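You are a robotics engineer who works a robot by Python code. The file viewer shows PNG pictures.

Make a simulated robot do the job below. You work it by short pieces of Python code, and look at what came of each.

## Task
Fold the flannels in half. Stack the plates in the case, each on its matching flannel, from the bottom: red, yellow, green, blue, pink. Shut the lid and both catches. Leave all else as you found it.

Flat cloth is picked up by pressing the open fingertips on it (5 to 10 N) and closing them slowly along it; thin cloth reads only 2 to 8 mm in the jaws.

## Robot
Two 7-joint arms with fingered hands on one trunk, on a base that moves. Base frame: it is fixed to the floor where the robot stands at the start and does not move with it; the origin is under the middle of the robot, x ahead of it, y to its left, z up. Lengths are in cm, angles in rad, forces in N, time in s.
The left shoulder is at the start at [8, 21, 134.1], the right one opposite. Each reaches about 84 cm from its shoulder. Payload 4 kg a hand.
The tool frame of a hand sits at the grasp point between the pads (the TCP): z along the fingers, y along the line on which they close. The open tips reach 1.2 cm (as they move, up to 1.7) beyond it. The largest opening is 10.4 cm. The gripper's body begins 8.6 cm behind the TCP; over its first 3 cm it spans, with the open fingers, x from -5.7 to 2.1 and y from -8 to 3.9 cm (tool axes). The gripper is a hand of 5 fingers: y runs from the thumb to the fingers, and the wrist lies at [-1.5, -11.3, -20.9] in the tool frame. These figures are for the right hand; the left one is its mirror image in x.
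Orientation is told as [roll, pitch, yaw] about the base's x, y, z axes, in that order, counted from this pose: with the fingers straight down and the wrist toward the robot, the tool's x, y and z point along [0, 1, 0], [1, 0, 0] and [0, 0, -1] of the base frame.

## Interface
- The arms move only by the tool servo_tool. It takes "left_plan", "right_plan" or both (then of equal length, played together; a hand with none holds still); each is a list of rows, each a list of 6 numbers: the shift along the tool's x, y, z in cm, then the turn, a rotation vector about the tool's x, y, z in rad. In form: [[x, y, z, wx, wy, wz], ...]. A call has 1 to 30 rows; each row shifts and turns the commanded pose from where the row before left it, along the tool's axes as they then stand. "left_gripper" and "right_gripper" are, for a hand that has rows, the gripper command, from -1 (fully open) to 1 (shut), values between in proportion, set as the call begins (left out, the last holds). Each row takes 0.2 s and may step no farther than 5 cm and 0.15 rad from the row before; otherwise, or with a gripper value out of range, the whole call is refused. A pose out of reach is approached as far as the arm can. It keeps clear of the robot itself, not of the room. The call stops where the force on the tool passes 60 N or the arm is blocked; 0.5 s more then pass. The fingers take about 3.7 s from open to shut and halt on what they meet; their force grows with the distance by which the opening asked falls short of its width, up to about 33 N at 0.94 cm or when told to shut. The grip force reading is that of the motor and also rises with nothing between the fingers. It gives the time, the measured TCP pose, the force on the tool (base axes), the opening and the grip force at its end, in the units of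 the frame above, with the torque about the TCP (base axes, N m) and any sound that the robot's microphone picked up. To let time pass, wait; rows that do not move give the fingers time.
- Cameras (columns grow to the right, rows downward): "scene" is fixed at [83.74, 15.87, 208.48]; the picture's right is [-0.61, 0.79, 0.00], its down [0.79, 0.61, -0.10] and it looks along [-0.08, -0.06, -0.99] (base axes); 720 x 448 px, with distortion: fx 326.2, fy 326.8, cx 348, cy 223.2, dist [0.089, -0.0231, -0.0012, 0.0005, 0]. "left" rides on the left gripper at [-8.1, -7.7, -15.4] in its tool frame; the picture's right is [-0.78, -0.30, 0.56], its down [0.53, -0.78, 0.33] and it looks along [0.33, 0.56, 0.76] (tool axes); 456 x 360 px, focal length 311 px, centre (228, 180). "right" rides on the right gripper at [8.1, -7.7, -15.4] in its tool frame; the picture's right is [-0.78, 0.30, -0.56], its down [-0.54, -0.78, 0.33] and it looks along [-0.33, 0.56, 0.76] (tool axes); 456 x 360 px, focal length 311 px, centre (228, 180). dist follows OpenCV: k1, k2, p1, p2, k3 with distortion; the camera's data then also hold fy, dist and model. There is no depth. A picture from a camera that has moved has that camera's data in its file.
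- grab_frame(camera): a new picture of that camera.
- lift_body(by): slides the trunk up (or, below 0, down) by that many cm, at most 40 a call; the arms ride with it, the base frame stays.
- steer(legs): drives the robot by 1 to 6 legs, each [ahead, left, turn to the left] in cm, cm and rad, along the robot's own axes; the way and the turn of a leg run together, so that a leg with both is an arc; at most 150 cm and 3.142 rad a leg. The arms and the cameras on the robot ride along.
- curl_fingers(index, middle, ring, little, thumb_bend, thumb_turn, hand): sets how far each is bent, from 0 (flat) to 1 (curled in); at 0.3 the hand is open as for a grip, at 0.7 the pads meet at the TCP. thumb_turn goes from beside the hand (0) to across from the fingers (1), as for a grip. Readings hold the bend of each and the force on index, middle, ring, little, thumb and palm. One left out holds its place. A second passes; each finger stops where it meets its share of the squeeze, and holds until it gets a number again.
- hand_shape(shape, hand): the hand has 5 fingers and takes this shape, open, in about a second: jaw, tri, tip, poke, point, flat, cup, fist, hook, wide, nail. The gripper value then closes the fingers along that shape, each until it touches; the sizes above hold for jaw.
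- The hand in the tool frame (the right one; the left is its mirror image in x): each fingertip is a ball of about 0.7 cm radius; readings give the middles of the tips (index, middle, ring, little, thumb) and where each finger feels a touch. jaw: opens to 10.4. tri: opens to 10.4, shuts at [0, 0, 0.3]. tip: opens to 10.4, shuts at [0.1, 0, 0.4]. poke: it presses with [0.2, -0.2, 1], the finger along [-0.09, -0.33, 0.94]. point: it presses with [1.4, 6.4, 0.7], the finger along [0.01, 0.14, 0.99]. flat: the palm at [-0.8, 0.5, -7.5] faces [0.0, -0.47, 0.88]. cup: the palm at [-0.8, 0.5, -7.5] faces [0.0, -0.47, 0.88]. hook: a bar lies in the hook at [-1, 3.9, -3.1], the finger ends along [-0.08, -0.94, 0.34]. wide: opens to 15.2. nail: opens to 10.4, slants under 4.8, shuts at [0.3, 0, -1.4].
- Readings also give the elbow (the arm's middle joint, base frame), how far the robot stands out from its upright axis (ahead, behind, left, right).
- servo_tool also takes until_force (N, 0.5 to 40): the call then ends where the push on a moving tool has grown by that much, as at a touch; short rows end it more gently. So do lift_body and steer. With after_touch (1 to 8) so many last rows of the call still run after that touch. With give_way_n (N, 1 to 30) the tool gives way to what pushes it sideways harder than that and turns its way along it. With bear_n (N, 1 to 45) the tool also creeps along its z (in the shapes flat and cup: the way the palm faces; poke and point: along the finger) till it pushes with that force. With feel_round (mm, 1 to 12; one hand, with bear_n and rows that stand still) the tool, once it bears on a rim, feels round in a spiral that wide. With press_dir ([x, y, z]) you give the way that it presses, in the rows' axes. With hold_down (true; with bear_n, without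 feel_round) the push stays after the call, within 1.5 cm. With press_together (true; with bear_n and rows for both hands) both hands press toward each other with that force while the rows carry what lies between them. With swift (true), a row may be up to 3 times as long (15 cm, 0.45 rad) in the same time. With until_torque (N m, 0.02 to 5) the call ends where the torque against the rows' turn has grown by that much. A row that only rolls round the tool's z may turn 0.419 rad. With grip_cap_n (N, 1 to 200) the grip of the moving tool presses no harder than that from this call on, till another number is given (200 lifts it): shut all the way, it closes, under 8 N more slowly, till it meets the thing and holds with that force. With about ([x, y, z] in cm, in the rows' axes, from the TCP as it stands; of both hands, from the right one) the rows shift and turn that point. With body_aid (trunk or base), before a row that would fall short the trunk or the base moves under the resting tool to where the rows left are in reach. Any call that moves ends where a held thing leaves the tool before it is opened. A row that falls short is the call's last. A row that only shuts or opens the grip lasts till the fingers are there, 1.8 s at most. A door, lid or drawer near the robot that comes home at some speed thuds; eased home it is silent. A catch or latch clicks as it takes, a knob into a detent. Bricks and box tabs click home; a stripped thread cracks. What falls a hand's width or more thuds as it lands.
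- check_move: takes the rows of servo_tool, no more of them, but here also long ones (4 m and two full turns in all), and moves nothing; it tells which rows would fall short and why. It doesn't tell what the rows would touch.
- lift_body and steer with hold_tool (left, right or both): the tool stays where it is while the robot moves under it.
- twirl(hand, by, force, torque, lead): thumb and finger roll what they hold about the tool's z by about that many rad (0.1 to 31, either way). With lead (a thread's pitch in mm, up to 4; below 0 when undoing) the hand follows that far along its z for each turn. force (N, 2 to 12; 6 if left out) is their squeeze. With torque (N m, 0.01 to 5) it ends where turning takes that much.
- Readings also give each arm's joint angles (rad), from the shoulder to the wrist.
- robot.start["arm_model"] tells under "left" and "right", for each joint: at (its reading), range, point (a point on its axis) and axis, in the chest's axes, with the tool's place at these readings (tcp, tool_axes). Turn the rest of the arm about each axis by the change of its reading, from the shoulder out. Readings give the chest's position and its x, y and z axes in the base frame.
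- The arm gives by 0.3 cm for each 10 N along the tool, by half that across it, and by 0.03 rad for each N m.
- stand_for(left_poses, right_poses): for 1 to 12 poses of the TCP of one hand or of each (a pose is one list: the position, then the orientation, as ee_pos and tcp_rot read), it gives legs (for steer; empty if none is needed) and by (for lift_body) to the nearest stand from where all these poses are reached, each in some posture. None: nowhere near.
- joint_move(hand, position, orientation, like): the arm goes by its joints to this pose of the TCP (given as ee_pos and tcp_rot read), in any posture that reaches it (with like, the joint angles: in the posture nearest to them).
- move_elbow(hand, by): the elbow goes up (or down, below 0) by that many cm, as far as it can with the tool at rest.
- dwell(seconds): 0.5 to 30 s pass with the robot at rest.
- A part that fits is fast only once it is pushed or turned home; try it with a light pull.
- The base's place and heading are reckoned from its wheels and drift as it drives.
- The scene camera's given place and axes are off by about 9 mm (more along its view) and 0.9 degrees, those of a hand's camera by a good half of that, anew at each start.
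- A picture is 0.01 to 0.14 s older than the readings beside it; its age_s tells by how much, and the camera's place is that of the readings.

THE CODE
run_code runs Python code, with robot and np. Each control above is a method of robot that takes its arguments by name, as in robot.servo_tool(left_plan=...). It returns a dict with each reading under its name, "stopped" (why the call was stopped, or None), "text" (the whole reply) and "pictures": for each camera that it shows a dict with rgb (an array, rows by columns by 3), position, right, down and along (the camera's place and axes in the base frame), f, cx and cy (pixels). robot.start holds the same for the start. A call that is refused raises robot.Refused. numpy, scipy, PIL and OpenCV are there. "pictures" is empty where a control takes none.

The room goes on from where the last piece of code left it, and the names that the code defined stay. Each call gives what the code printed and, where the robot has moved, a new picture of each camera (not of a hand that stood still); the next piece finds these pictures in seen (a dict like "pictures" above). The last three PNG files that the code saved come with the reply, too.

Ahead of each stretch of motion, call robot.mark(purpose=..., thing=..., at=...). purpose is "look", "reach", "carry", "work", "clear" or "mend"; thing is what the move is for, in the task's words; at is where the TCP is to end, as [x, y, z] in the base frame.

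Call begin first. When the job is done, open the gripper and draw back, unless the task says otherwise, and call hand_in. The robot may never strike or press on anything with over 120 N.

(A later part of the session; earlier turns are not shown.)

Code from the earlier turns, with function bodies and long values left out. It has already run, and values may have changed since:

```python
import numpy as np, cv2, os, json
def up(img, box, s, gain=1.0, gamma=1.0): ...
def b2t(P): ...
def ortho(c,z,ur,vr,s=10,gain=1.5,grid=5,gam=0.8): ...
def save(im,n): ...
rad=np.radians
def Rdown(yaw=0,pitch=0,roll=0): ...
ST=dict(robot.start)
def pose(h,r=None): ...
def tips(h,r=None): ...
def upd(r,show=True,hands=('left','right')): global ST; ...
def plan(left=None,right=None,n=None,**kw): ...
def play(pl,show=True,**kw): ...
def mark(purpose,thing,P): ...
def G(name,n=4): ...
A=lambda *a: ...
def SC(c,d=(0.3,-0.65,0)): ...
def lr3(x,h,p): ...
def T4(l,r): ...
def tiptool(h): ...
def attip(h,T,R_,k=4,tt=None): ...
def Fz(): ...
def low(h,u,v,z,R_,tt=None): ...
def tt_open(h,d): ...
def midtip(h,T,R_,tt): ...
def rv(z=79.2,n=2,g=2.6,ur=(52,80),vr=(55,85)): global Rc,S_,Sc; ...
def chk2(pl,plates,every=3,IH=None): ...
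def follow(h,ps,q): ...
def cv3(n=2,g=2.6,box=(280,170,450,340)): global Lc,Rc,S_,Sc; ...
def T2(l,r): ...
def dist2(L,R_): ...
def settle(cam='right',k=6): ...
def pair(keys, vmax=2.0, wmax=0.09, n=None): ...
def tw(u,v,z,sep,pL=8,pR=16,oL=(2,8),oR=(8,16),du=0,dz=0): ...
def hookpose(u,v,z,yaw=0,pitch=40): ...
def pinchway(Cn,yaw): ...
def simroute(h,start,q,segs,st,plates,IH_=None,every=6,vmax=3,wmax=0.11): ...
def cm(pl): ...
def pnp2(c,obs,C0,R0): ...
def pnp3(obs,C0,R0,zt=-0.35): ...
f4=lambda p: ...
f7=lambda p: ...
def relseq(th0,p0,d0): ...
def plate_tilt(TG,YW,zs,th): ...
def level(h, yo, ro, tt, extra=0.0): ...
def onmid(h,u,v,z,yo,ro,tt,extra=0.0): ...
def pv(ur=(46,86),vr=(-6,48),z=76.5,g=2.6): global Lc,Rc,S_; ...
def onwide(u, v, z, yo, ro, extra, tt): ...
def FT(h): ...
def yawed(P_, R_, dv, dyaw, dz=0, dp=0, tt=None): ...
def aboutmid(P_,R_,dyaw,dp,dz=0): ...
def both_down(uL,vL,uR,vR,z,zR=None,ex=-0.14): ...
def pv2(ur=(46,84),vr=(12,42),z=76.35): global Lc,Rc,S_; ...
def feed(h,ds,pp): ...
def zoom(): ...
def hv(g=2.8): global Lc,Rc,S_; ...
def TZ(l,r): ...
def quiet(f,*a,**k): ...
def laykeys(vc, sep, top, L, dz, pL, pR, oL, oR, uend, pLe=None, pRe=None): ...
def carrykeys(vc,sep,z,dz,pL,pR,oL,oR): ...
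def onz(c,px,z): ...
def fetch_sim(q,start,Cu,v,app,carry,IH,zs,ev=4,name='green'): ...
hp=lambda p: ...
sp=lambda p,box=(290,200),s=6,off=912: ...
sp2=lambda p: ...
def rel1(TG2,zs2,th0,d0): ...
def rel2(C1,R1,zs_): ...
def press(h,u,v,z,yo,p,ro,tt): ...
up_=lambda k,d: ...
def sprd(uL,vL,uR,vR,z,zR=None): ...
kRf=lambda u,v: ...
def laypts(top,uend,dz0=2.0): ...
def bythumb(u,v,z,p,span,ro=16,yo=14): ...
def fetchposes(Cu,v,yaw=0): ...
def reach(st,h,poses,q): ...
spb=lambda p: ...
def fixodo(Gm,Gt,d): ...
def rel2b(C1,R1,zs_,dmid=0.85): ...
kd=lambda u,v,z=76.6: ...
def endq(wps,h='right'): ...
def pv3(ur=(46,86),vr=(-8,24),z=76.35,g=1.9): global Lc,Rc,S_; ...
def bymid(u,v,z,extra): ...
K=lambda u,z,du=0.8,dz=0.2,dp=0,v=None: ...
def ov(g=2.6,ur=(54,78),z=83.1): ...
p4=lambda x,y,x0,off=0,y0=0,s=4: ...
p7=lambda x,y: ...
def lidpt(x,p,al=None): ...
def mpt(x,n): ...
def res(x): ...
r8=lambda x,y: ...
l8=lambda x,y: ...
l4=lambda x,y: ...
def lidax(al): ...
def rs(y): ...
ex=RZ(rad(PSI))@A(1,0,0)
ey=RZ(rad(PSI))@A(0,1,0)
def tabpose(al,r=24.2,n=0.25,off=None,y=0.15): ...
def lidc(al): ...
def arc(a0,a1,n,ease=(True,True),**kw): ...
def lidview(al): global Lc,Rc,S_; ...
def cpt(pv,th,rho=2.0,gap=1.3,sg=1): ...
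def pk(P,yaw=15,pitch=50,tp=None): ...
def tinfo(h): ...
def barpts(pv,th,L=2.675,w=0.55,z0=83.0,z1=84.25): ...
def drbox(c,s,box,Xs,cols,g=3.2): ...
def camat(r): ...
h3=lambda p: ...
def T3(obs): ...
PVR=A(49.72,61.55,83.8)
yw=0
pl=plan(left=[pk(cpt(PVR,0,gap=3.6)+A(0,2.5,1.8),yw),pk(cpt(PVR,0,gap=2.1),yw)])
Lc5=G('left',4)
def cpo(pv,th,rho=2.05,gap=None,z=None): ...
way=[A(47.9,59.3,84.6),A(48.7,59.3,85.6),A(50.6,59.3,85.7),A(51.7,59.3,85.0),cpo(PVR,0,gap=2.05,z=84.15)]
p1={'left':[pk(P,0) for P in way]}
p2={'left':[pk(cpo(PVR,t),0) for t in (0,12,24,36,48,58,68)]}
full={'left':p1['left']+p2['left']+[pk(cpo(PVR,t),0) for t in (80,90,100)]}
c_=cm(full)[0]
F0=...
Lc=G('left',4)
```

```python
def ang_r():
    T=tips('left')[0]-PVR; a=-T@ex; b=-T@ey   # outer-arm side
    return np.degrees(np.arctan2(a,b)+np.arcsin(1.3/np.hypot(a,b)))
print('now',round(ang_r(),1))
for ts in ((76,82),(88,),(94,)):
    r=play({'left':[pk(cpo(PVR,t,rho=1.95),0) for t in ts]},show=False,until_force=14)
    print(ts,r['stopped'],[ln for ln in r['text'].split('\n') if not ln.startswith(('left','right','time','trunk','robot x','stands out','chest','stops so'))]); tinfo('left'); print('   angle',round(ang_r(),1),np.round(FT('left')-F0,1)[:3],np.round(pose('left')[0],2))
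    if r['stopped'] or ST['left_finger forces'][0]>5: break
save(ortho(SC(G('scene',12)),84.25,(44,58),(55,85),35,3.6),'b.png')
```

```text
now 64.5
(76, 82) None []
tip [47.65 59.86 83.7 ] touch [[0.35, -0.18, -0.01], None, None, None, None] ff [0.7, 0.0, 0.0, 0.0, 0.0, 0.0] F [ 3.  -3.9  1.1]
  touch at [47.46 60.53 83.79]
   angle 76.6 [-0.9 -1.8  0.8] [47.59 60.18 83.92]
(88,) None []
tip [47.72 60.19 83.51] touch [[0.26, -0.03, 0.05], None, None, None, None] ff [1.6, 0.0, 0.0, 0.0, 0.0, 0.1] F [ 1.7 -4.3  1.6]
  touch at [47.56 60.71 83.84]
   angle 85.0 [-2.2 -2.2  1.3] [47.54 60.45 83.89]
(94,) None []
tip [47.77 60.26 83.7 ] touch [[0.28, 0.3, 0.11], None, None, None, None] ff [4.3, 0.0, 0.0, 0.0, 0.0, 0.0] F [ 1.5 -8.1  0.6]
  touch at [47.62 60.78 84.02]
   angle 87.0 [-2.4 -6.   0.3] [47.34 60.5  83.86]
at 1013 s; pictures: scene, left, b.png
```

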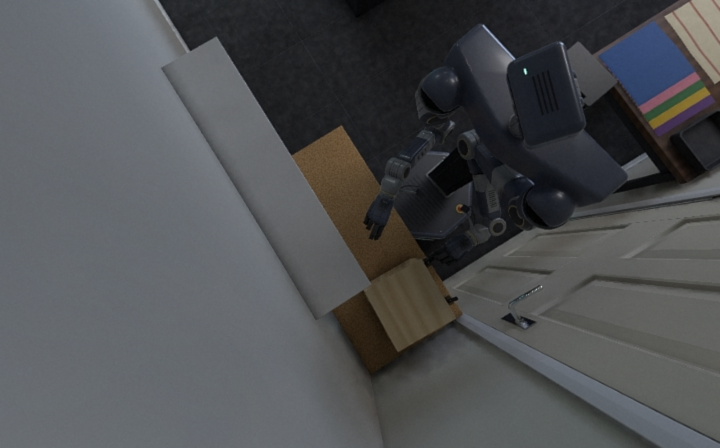

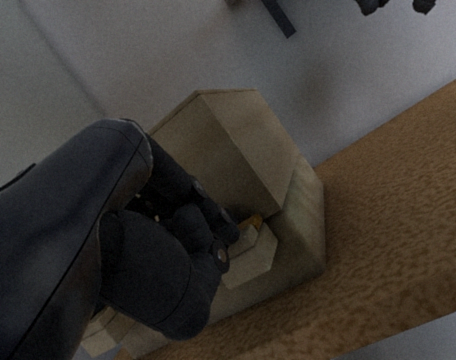

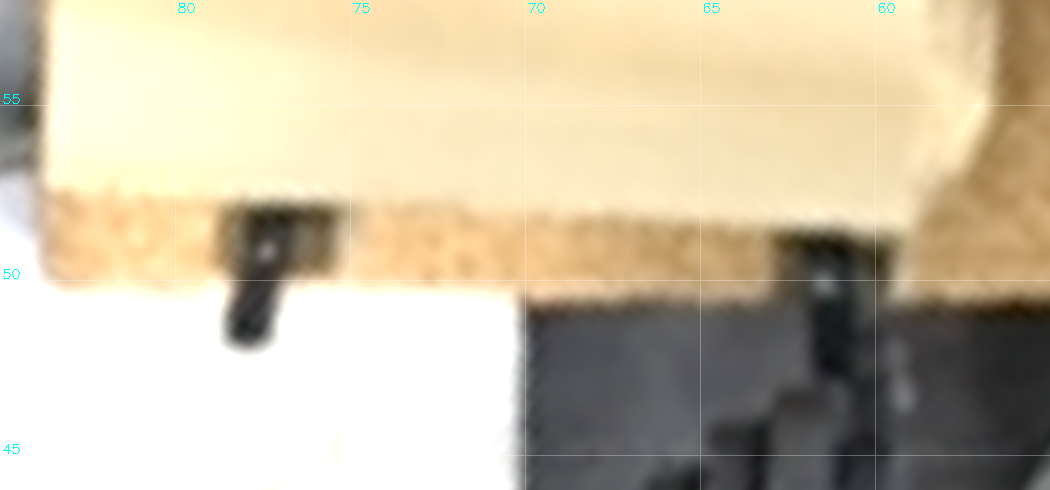

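```python
Sb=G('scene',12); Lb=G('left',6)
def step(d):
    R_=pose('left')[1]; v=R_.T@A(*d)
    r=robot.servo_tool(left_plan=[[*map(float,v),0,0,0]]); upd(r,False,('left',))
    print(r['stopped'],[ln for ln in r['text'].split('\n') if not ln.startswith(('left','right','time','trunk','robot x','stands out','chest','stops so'))]); tinfo('left'); print('   angle',round(ang_r(),1),np.round(FT('left')-F0,1)[:3],np.round(pose('left')[0],2)); return r
for i in range(3):
    a0=ang_r(); r=step((0,0.25,0))
    if r['stopped'] or ST['left_finger forces'][0]>15 or ang_r()-a0>4: break
Sa=G('scene',12); La=G('left',6)
save(np.vstack([ortho(SC(S),84.25,(46,55),(55,85),35,3.6) for S in(Sb,Sa)]),'b.png')
save(np.hstack([up(c['rgb'],(170,150,340,310),4,3.2,0.7) for c in(Lb,La)]),'a.png')
```

```text
None []
tip [47.61 60.41 83.87] touch [[0.23, 0.19, 0.32], None, None, None, None] ff [6.7, 0.0, 0.0, 0.0, 0.1, 0.0] F [  3.9 -10.    1.4]
  touch at [47.75 60.8  83.86]
   angle 91.1 [-0.  -7.9  1.1] [47.38 60.57 83.92]
at 1014 s; pictures: scene, b.png, a.png
```

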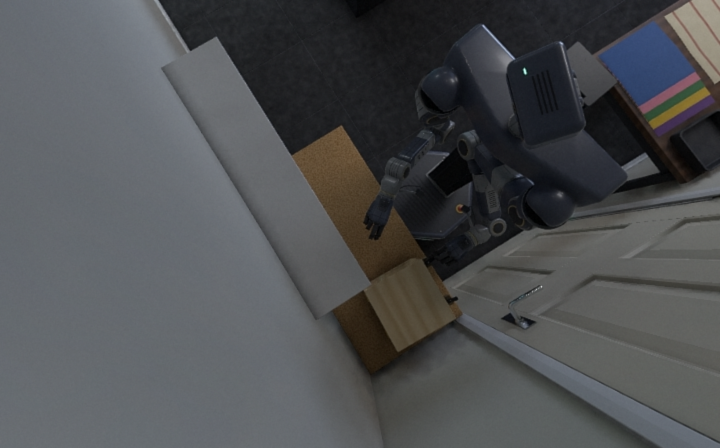

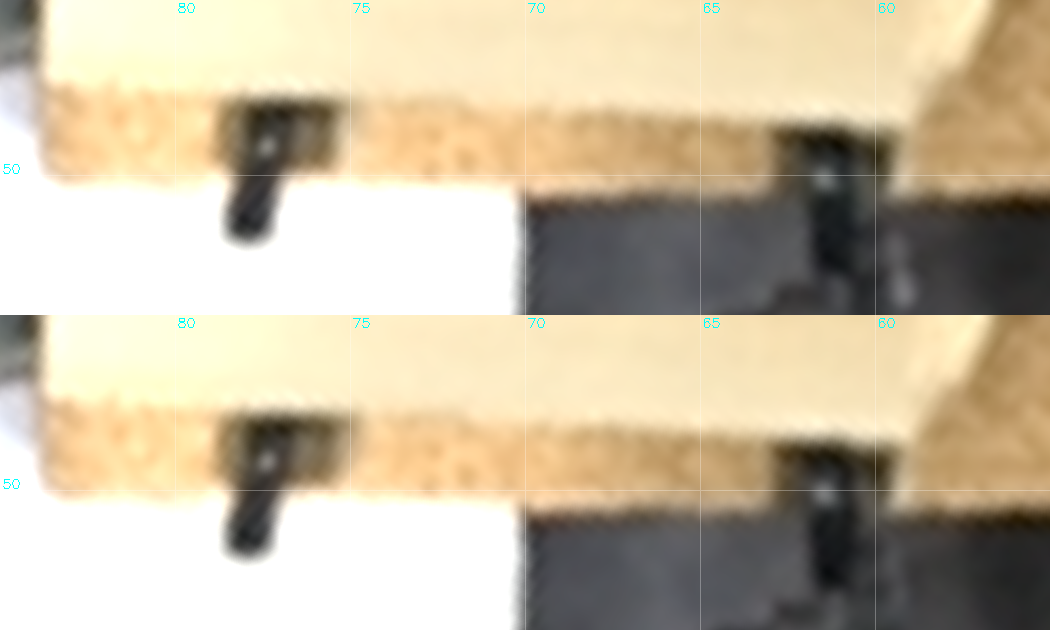

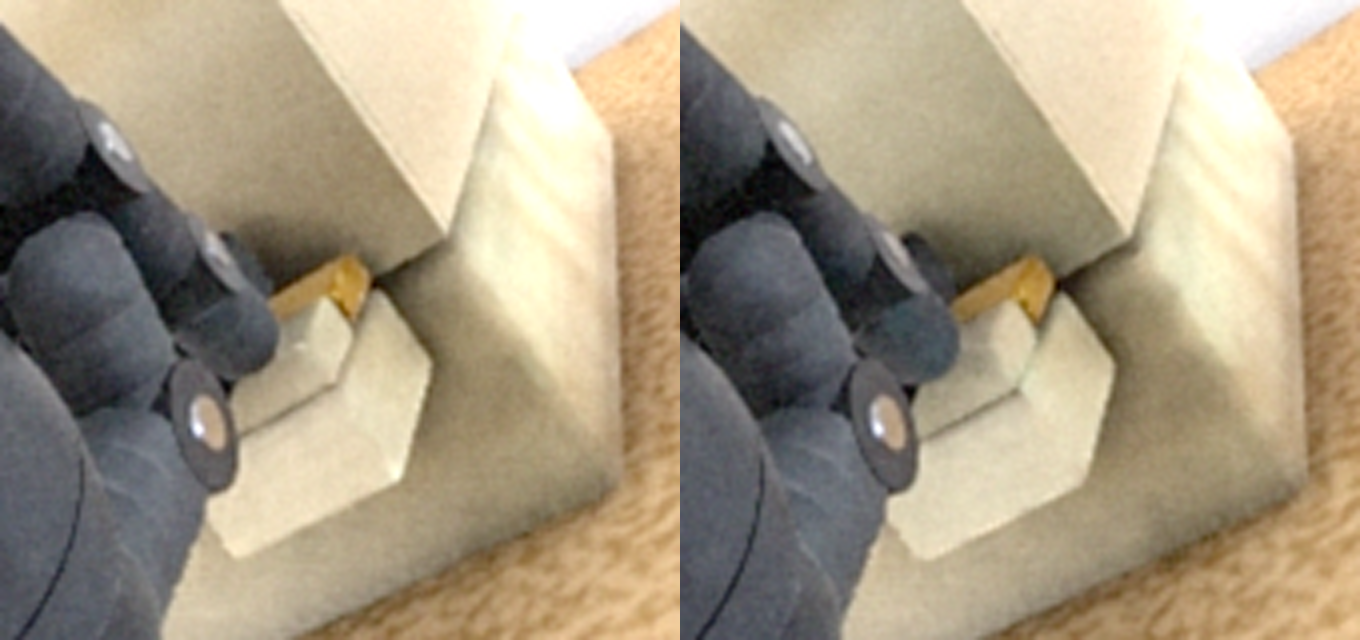

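```python
v0=pose('left')[0][1]
for i in range(3):
    f0=ST['left_finger forces'][0]; va=pose('left')[0][1]; r=step((0,0.35,0))
    if r['stopped'] or ST['left_finger forces'][0]>17 or ST['left_finger forces'][0]<f0+1 or pose('left')[0][1]-va>0.25: break
Sa=G('scene',12); La=G('left',6)
save(np.vstack([ortho(SC(S),84.25,(46,55),(55,85),35,3.6) for S in(Sb,Sa)]),'b.png')
save(np.hstack([up(c['rgb'],(170,150,340,310),4,3.2,0.7) for c in(Lb,La)]),'a.png')
```

```text
None []
tip [47.74 60.61 83.79] touch [[0.26, 0.14, 0.4], None, None, None, None] ff [9.5, 0.0, 0.0, 0.0, 0.1, 0.1] F [  2.2 -12.3   1.6]
  touch at [47.8  61.05 83.83]
   angle 97.7 [ -1.8 -10.2   1.3] [47.4  60.79 83.98]
None []
tip [47.5  60.96 83.67] touch [[0.3, -0.02, 0.41], None, None, None, None] ff [8.3, 0.1, 0.1, 0.0, 0.0, 0.1] F [  1.8 -11.9   1.9]
  touch at [47.67 61.48 83.71]
   angle 106.3 [-2.1 -9.8  1.6] [47.36 61.18 83.99]
at 1015 s; pictures: scene, left, b.png, a.png
```

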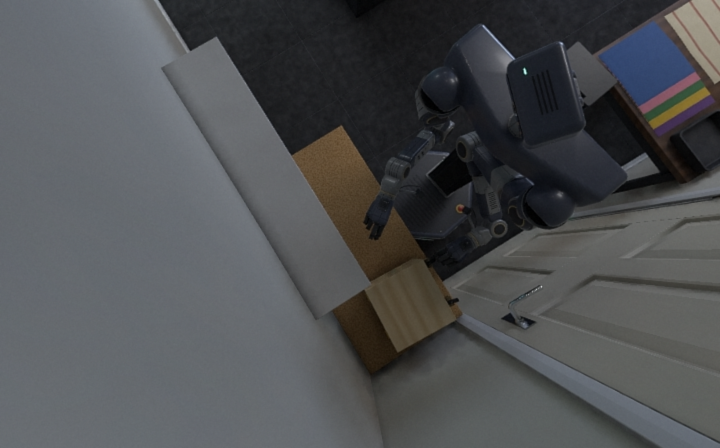

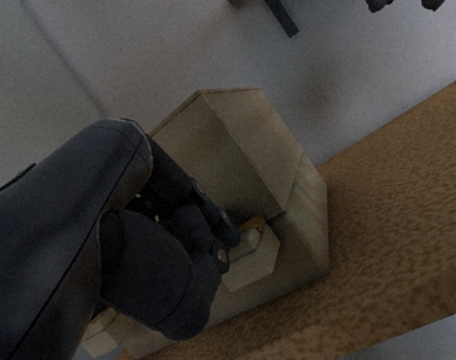

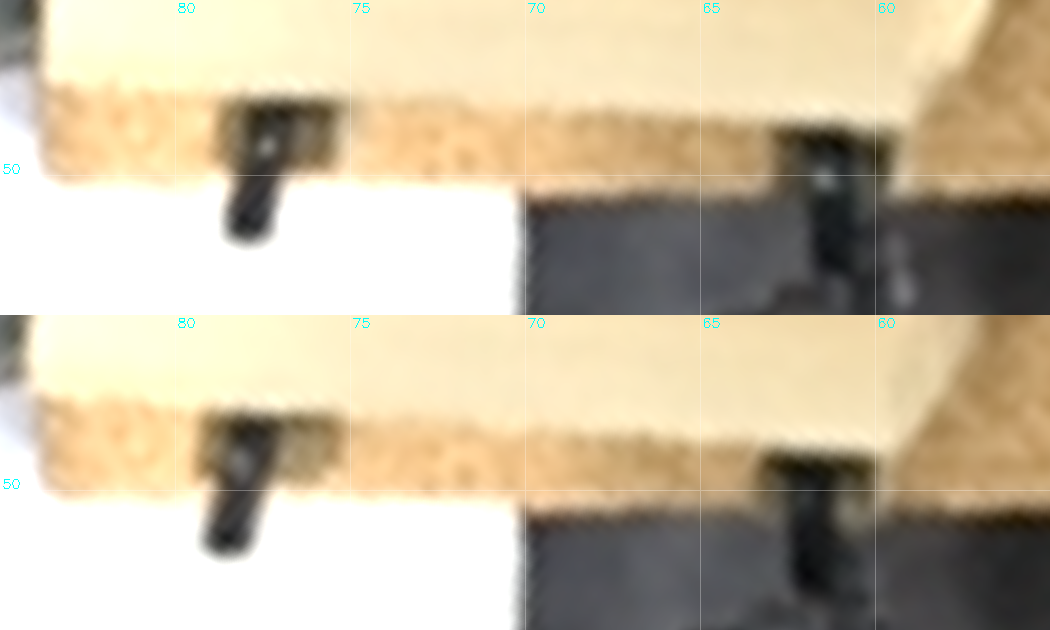

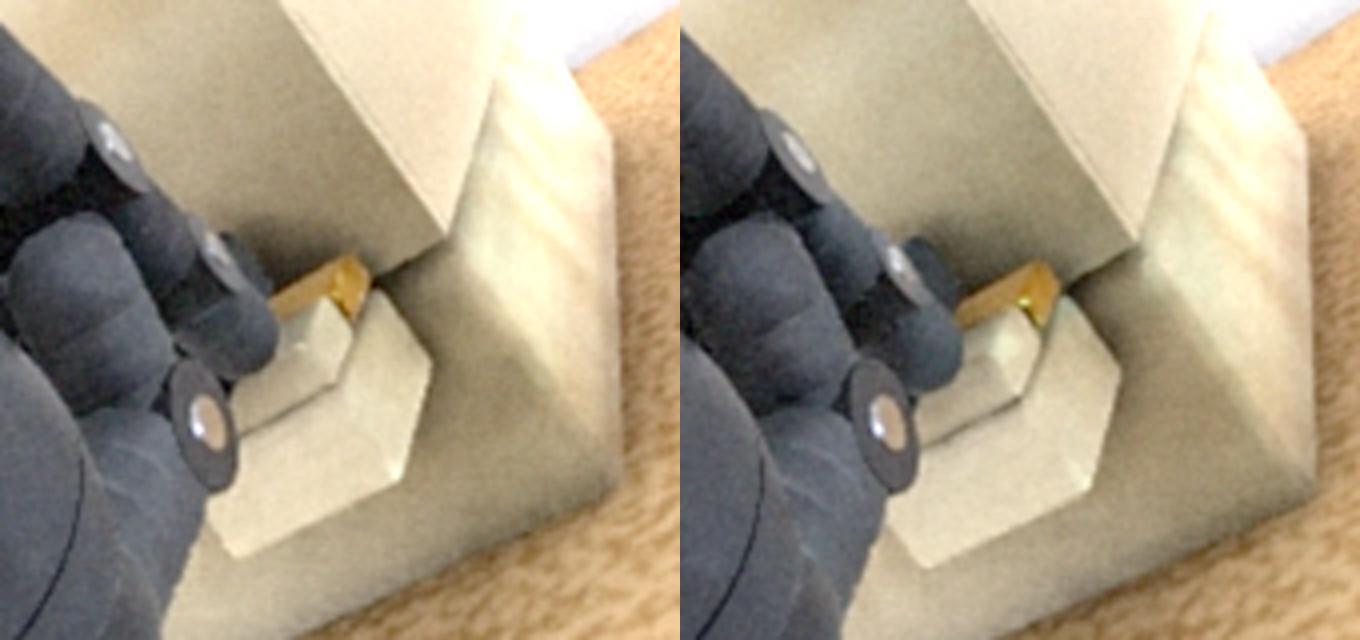

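```python
Lc=G('left',6)
print('lid top corner',T3([(Lc5,((275/3+100)*3,(3/3+100)*3)),(Lc,(203*3+1,89*3+1))]))
print(onz(Lc,(203,89),93), pose('right'))
for yw,pt in ((45,22),(55,22),(65,22),(55,30)):
    R_=Rdown(yw,pt); P=A(58.5,64,95.2)
    pl=plan(right=[(A(60,52,97.5),Rdown((35+yw)/2,(40+pt)/2)),(P+A(0,-2,1.5),R_),(P,R_)])
    full={'right':pl['right']+[(P+A(0,0,-2),R_)]}
    print(yw,pt,len(pl['right']),cm(full)[0][:150]); print(chk2(full,{},3))
```

```text
[54.15 58.43 93.  ] [array([-0.9, -0.9]), array([0.9, 0.9])]
lid top corner [54.15 58.43 93.  ]
[53.67 58.34 93.  ] (array([61.39, 41.82, 90.03]), array([[-0.57,  0.63,  0.53],
       [ 0.82,  0.44,  0.37],
       [ 0.  ,  0.64, -0.77]]))
45 22 9 every row is in reach
 0  r [61.3 42.6 91. ] q[ 0.6 -0.2 -0.9  2.2  0.2 -0.8 -0.3] 12.3 table#11 | apart 6.6
 2  r [60.7 46.9 95.5] q[ 0.5  0.3 -1.1  2.2 -0.  -1.1  0.3] 9.9 table#18 | apart 12.6
 3  r [60.3 50.  97.2] q[ 0.3  0.6 -1.1  2.2  0.  -1.3  0.5] 7.4 table#18 | apart 13.6
 6  r [58.6 60.6 96.9] q[-0.1  0.9 -1.   1.8  0.2 -1.4  0.7] 10.3 k1#11 | apart 11.6
 9  r [58.5 64.  93.2] q[-0.2  0.9 -1.   1.7  0.1 -1.3  0.7] 6.9 k1#11 | apart 10.0
6.550968921691041
55 22 9 every row is in reach
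 0  r [61.3 42.6 91. ] q[ 0.6 -0.2 -0.9  2.2  0.2 -0.8 -0.3] 12.3 table#11 | apart 6.6
 2  r [60.7 46.9 95.5] q[ 0.5  0.3 -1.1  2.2  0.1 -1.1  0.2] 10.3 table#18 | apart 12.4
 3  r [60.3 50.  97.2] q[ 0.3  0.6 -1.   2.2  0.1 -1.2  0.4] 7.5 table#18 | apart 13.6
 6  r [58.6 60.6 96.9] q[-0.   0.9 -0.9  1.8  0.4 -1.3  0.5] 10.3 k1#11 | apart 11.9
 9  r [58.5 64.  93.2] q[-0.1  0.9 -1.   1.7  0.3 -1.2  0.5] 7.0 k1#11 | apart 10.3
6.607943412790561
65 22 9 every row is in reach
 0  r [61.3 42.6 91. ] q[ 0.6 -0.2 -0.9  2.2  0.2 -0.8 -0.4] 12.3 table#11 | apart 6.7
 2  r [60.7 46.9 95.5] q[ 0.5  0.3 -1.   2.2  0.2 -1.1  0.2] 10.5 table#18 | apart 12.3
 3  r [60.3 50.  97.2] q[ 0.4  0.5 -1.   2.1  0.3 -1.2  0.3] 7.6 table#18 | apart 13.6
 6  r [58.6 60.6 96.9] q[ 0.   0.9 -0.9  1.8  0.6 -1.2  0.3] 10.4 k1#11 | apart 12.1
 9  r [58.5 64.  93.2] q[-0.   0.9 -1.   1.7  0.5 -1.1  0.3] 7.1 k1#11 | apart 10.6
6.665406869363139
55 30 9 every row is in reach
 0  r [61.3 42.6 91. ] q[ 0.6 -0.2 -0.9  2.2  0.2 -0.8 -0.4] 12.3 table#11 | apart 6.5
 2  r [60.7 46.9 95.5] q[ 0.5  0.3 -1.1  2.2  0.1 -1.   0.2] 11.6 shelf#6 | apart 11.8
 3  r [60.3 50.  97.2] q[ 0.4  0.5 -1.1  2.2  0.1 -1.1  0.4] 7.9 table#18 | apart 13.3
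 6  r [58.6 60.6 96.9] q[ 0.   0.8 -1.   1.9  0.2 -1.1  0.5] 9.4 table#18 | apart 11.8
 9  r [58.5 64.  93.2] q[-0.   0.7 -1.   1.8  0.2 -1.   0.5] 6.8 k1#11 | apart 9.8
6.5082576240209065
at 1015 s; pictures: scene
```

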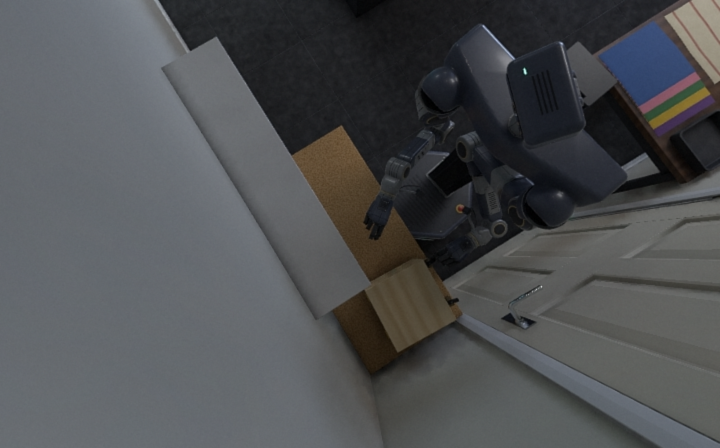

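```python
R_=Rdown(55,22); P=A(58.5,64,94.7)
mark('reach','lid',P)
upd(robot.hand_shape(shape='poke',hand='right'),False,('right',))
pl=plan(right=[(A(60,52,97.5),Rdown(45,31)),(P+A(0,-2,1.8),R_),(P,R_)])
assert cm(pl)[0].startswith('every')
r=play(pl); FR0=FT('right').copy(); print(np.round(tips('right')[0],2))
mark('work','lid',P+A(0,0,-0.8))
dn=pose('right')[1].T@A(0,0,-1)
r=upd(robot.servo_tool(right_plan=[[0,0,0,0,0,0]]*10,bear_n=25,hold_down=True,press_dir=[float(x) for x in dn]))
print(np.round(FT('right')-FR0,1)); tinfo('right'); tinfo('left')
```

```text
t 1019.8 stopped None stand [ 16.63  38.54   8.04 112.86]
  | right joints allow a turn about the tool's z of: [3.142, -3.316]
  | stops so far: 2, the hardest at 64 N
  right tcp [58.59 64.2  94.73] F [ 0.25  0.2  -1.  ] gap 0.0 ff [0.0, 0.0, 0.1, 0.0, 0.0, 0.0] el [48.82 24.25 92.1 ] q [-0.18  0.85 -0.89  1.71  0.29 -1.24  0.47]
[58.36 64.45 94.46]
t 1022.2 stopped None stand [ 16.65  38.53   8.04 112.87]
  | right joints allow a turn about the tool's z of: [3.142, -3.316]
  | stops so far: 2, the hardest at 64 N
  left tcp [47.19 61.3  83.91] F [ 0.25 -9.89 -1.2 ] gap 0.0 ff [6.7, 0.0, 0.0, 0.1, 0.0, 0.0] el [17.78 35.08 97.5 ] q [ 1.27 -0.97 -0.07  2.17  1.54 -1.35 -1.93]
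  right tcp [58.46 64.2  93.74] F [-0.68 -0.77 24.8 ] gap 0.0 ff [24.9, 0.1, 0.0, 0.0, 0.0, 0.0] el [47.9  23.59 91.  ] q [-0.16  0.79 -0.9   1.71  0.25 -1.18  0.46]
[-0.9 -1.  25.8  0.2  0.2  0. ]
tip [58.42 64.48 93.48] touch [[0.39, 0.44, 0.96], None, None, None, None] ff [24.9, 0.1, 0.0, 0.0, 0.0, 0.0] F [-0.7 -0.8 24.8]
  touch at [58.59 65.08 93.04]
tip [46.64 60.96 83.36] touch [[0.08, -0.48, 0.25], None, None, None, None] ff [6.7, 0.0, 0.0, 0.1, 0.0, 0.0] F [ 0.3 -9.9 -1.2]
  touch at [47.08 61.38 83.38]
at 1022 s; pictures: scene, right
```

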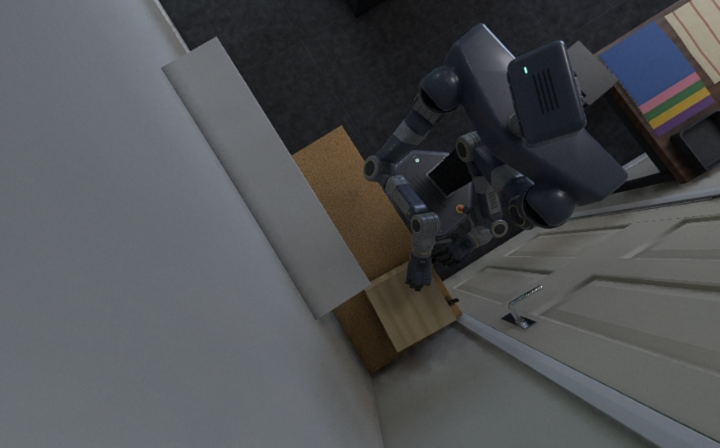

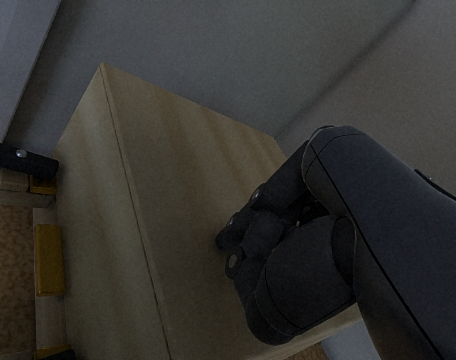

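```python
def steps(ds,**kw):
    R_=pose('left')[1]
    r=robot.servo_tool(left_plan=[[*map(float,R_.T@A(*d)),0,0,0] for d in ds],**kw); upd(r,False,('left',))
    print(r['stopped'],[ln for ln in r['text'].split('\n') if not ln.startswith(('left','right','time','trunk','robot x','stands out','chest','stops so'))]); tinfo('left'); print('   F',np.round(FT('left')-F0,1)[:3],'tcp',np.round(pose('left')[0],2),'right',np.round(pose('right')[0],2),np.round(FT('right')-FR0,1)[:3]); return r
Sb=G('scene',10); Rb=G('right',4)
mark('work','right catch',A(47.7,61.3,83.9))
r=steps([(0,-0.8,0.05),(0.3,-0.5,0.05),(0,0,0)])
Lb=G('left',6)
r=steps([(0.06,0.45,0)]*3)
if not r['stopped'] and 6<ST['left_finger forces'][0]<20 and tips('left')[0][0]>47.2:
    r=steps([(0.08,0.4,0)]*2)
Sa=G('scene',10); La=G('left',6); Ra=G('right',4)
save(np.vstack([ortho(SC(S),84.25,(46,55),(55,85),35,3.6) for S in(Sb,Sa)]),'b.png')
save(np.hstack([up(c['rgb'],(170,150,340,310),4,3.2,0.7) for c in(Lb,La)]),'a.png')
```

```text
None []
tip [47.97 60.26 83.98] touch [[0.08, -0.48, 0.25], None, None, None, None] ff [0.0, 0.0, 0.1, 0.0, 0.1, 0.1] F [-0.4 -1.4  1. ]
  touch at [47.53 60.52 83.53]
   F [-4.4  0.7  0.7] tcp [47.64 60.44 84.06] right [58.39 64.16 93.73] [-3.  -4.4 25.4]
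None []
tip [47.98 60.92 83.83] touch [[0.2, 0.09, 0.29], None, None, None, None] ff [8.3, 0.0, 0.0, 0.0, 0.0, 0.0] F [  0.5 -10.3   3.1]
  touch at [48.09 61.47 83.96]
   F [-3.4 -8.2  2.8] tcp [47.81 61.27 84.08] right [58.28 64.03 93.7 ] [-4.6 -5.2 24.8]
None []
tip [48.09 61.74 83.78] touch [[0.31, 0.11, 0.6], None, None, None, None] ff [12.3, 0.0, 0.0, 0.0, 0.0, 0.1] F [ -0.5 -14.9   0.9]
  touch at [48.45 62.26 83.8 ]
   F [ -4.4 -12.8   0.6] tcp [47.92 61.96 84.1 ] right [58.16 64.19 93.61] [-4.2 -0.4 23.6]
at 1026 s; pictures: scene, left, b.png, a.png
```

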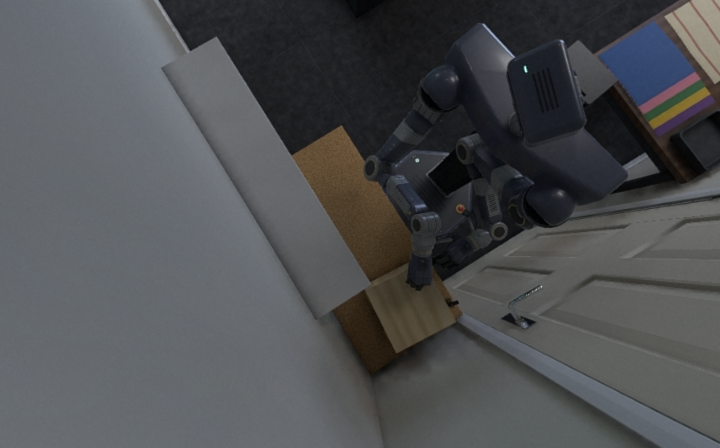

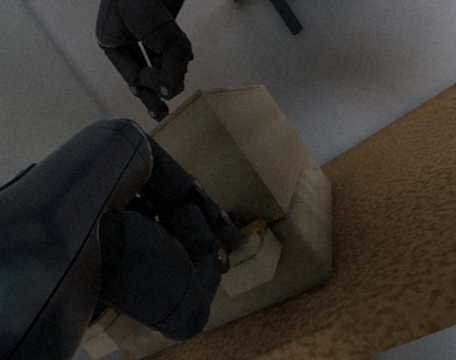

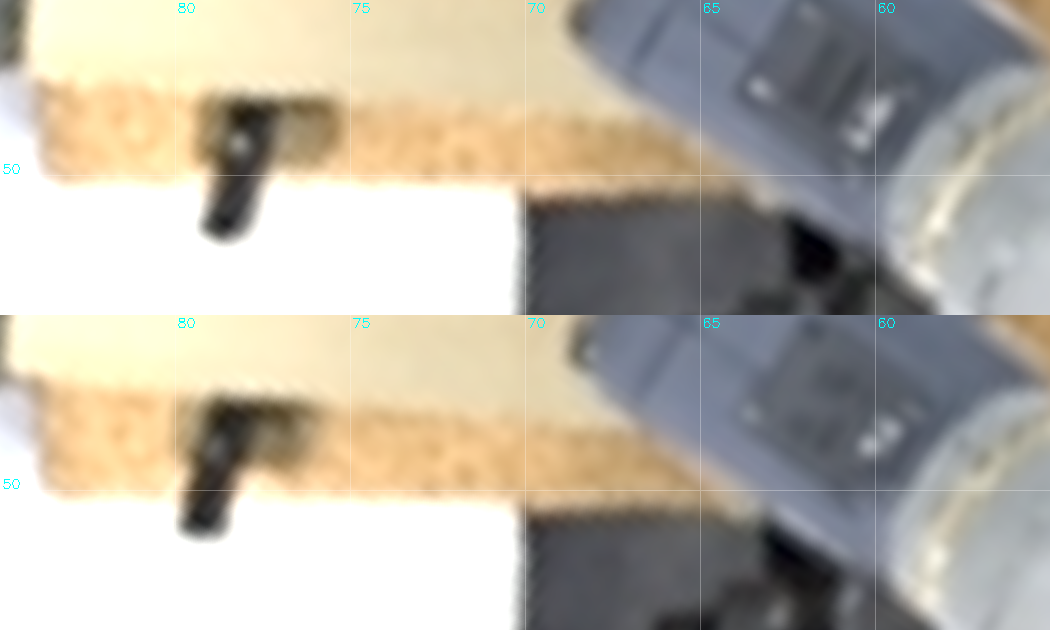

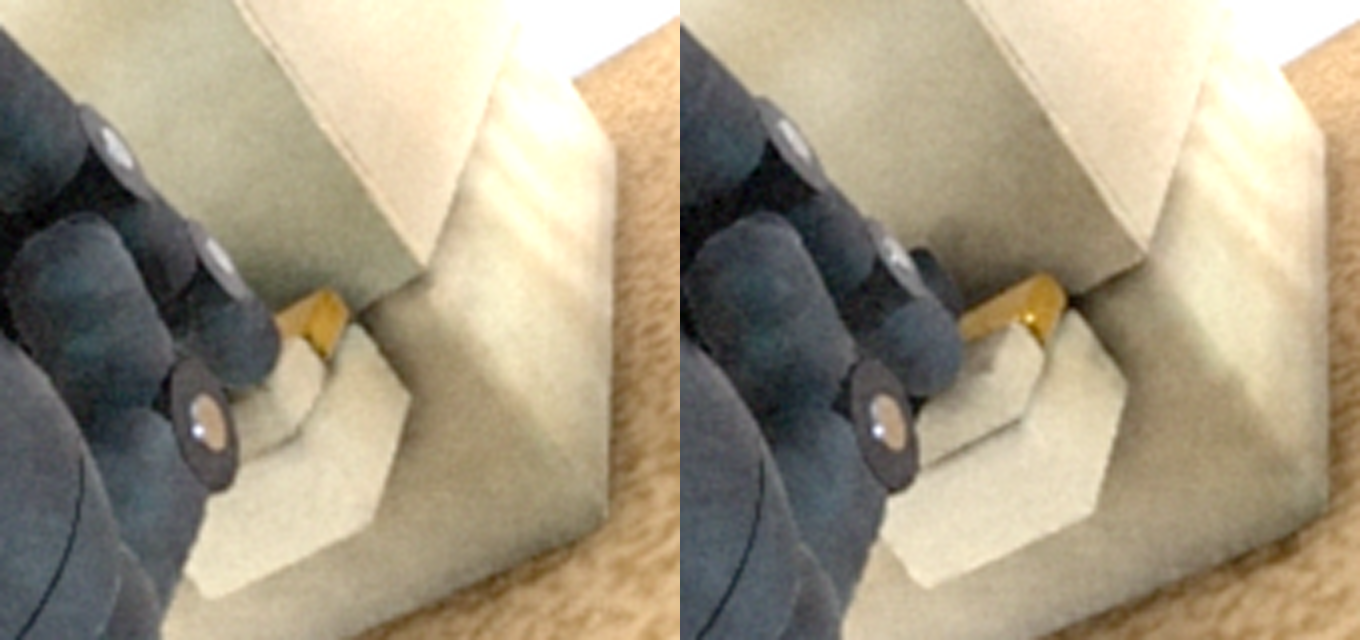

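```python
Rl=G('right',10); Ll=G('left',10); Sl=G('scene',10)
save(up(Rl['rgb'],(0,100,200,360),4,3.4,0.7),'a.png')
save(up(Ll['rgb'],(200,190,300,300),9,3.6,0.6),'b.png')
```

```text
at 1026 s; pictures: a.png, b.png
```

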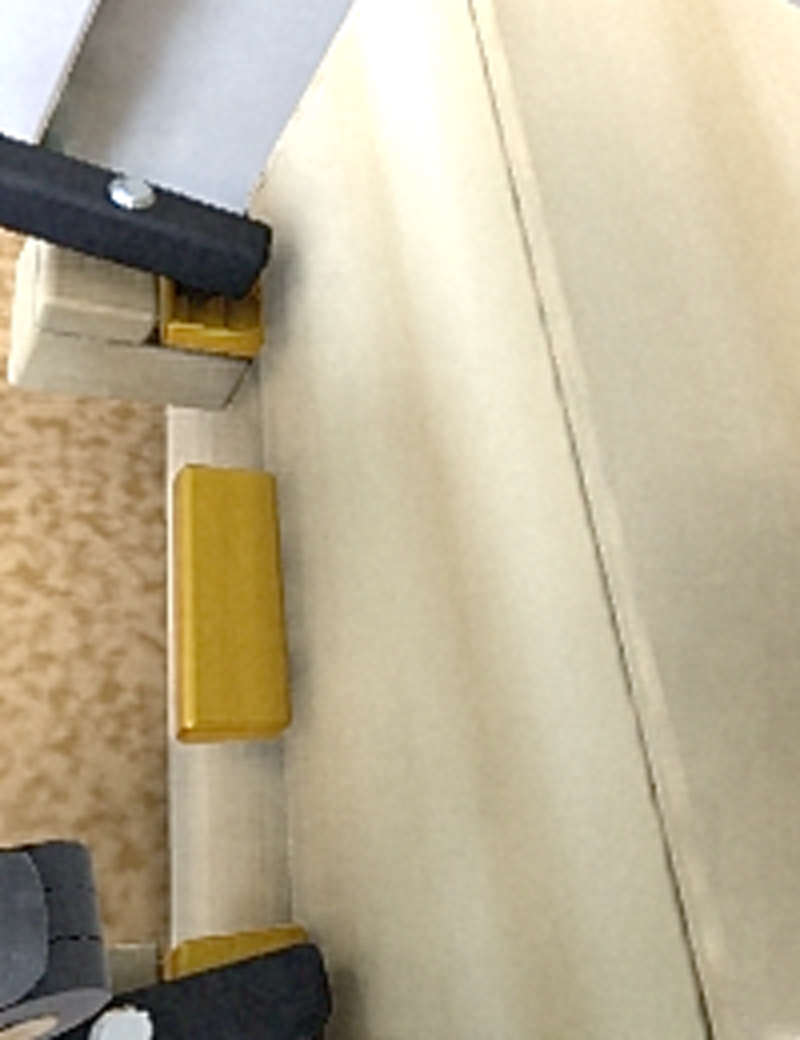

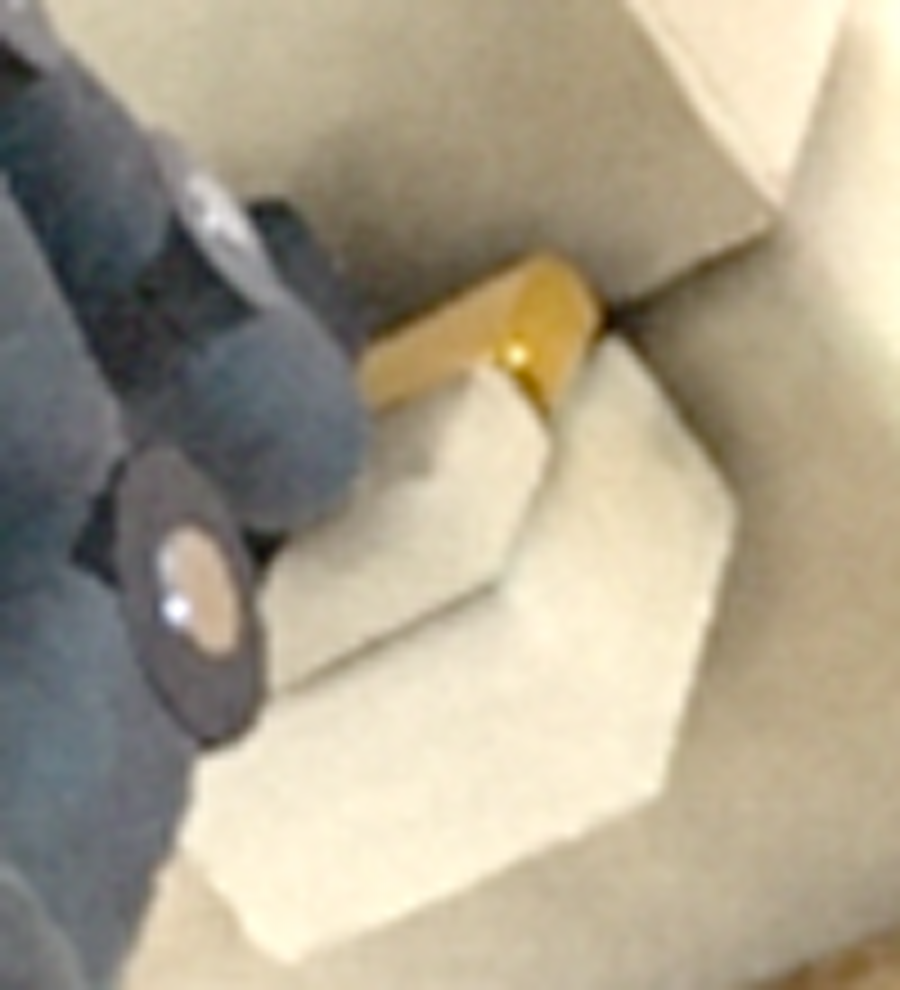

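```python
Rl=G('right',24)
save(up(Rl['rgb'],(0,130,80,210),13,4.2,0.6),'a.png')
save(up(Rl['rgb'],(10,315,95,360),13,4.2,0.6),'b.png')
print(np.round(b2t(np.array(Rl['position'])),1))
save(ortho(Rl,82.9,(48,57),(60,83),50,3.8,grid=0,gam=0.65),'c.png')
```

```text
[ 43.4  57.8 104.9]
at 1026 s; pictures: a.png, b.png, c.png
```

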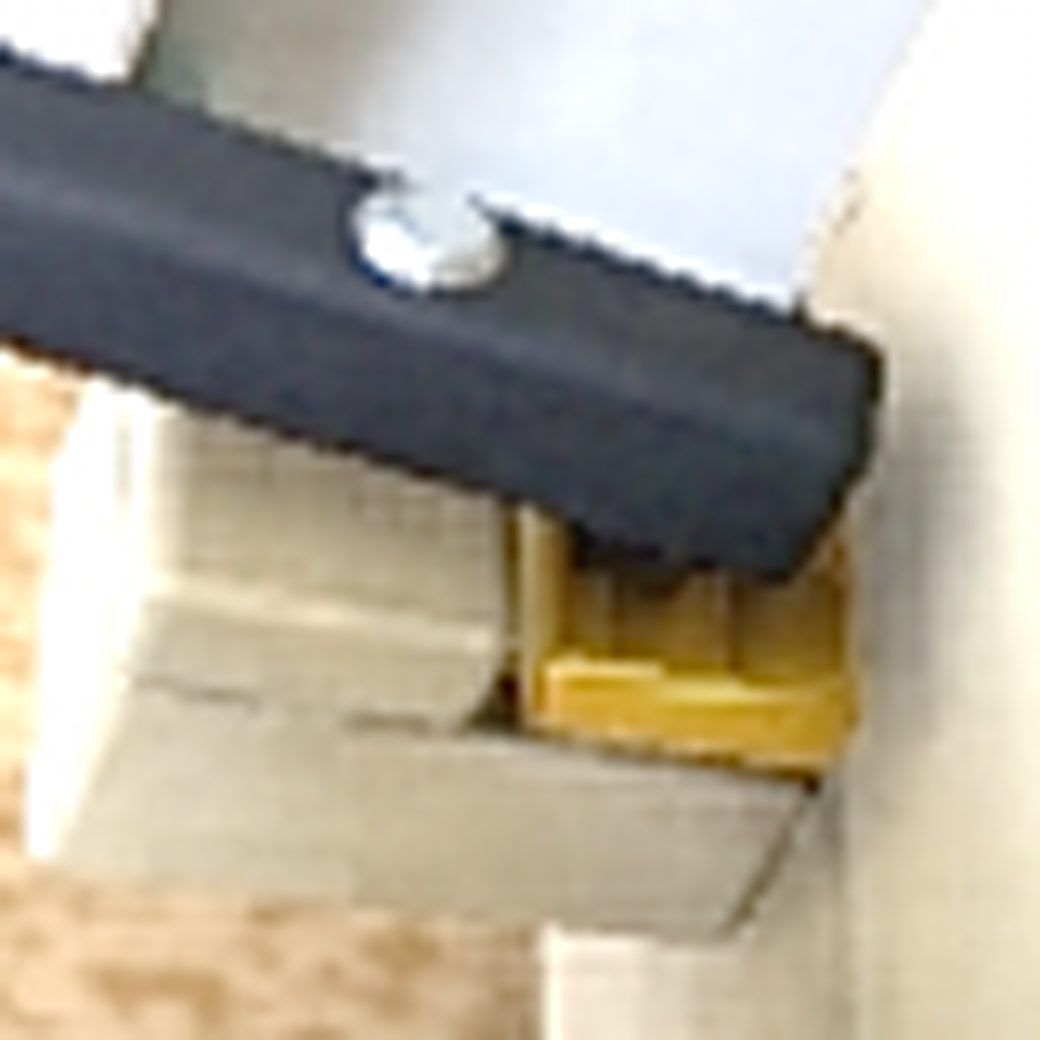

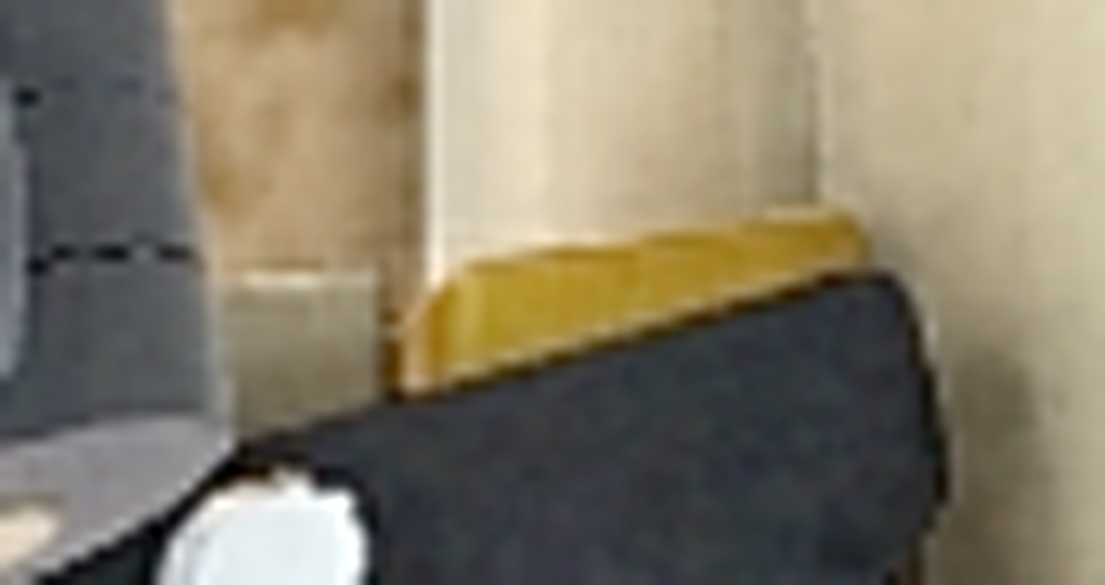

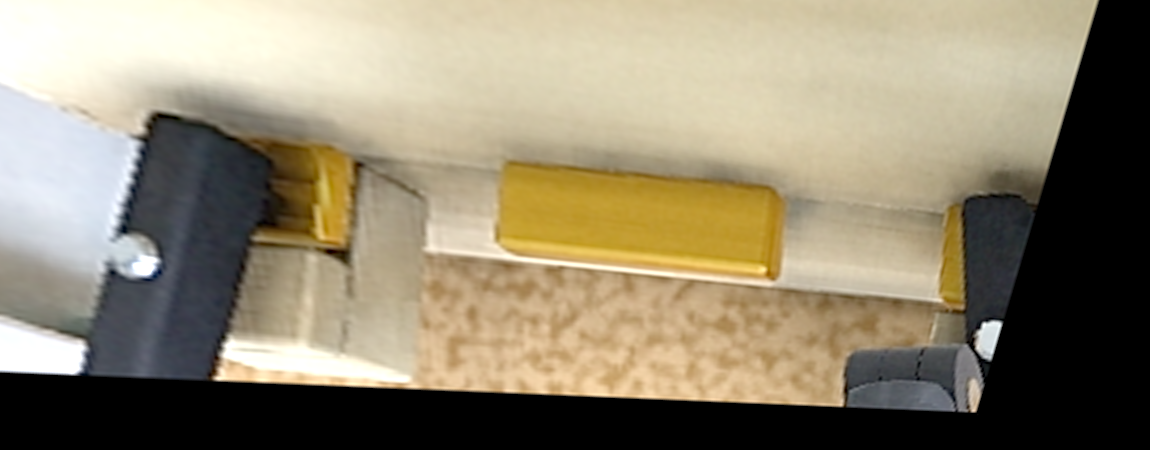

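```python
mark('clear','right catch',A(46.5,60.2,85.5))
r=steps([(0,-0.9,0),(-0.3,-0.9,0.2),(-1.2,-0.4,1.4)])
Ru=G('right',24); Lu=G('left',10)
save(np.vstack([up(c['rgb'],(10,315,95,360),12,4.2,0.6) for c in(Rl,Ru)]),'b.png')
save(ortho(Ru,84.25,(47,56),(60,83),50,3.8,grid=0,gam=0.65),'c.png')
save(up(Lu['rgb'],(180,190,300,320),8,3.6,0.6),'a.png')
```

```text
None []
tip [46.79 60.23 85.56] touch [[0.31, 0.11, 0.6], None, None, None, None] ff [0.1, 0.0, 0.0, 0.1, 0.1, 0.1] F [ 2.2 -2.8  0.1]
  touch at [47.03 60.7  85.32]
   F [-1.8 -0.7 -0.2] tcp [46.5  60.39 85.62] right [58.31 64.36 93.65] [-3.5 -0.4 27.5]
at 1027 s; pictures: scene, left, b.png, c.png, a.png
```

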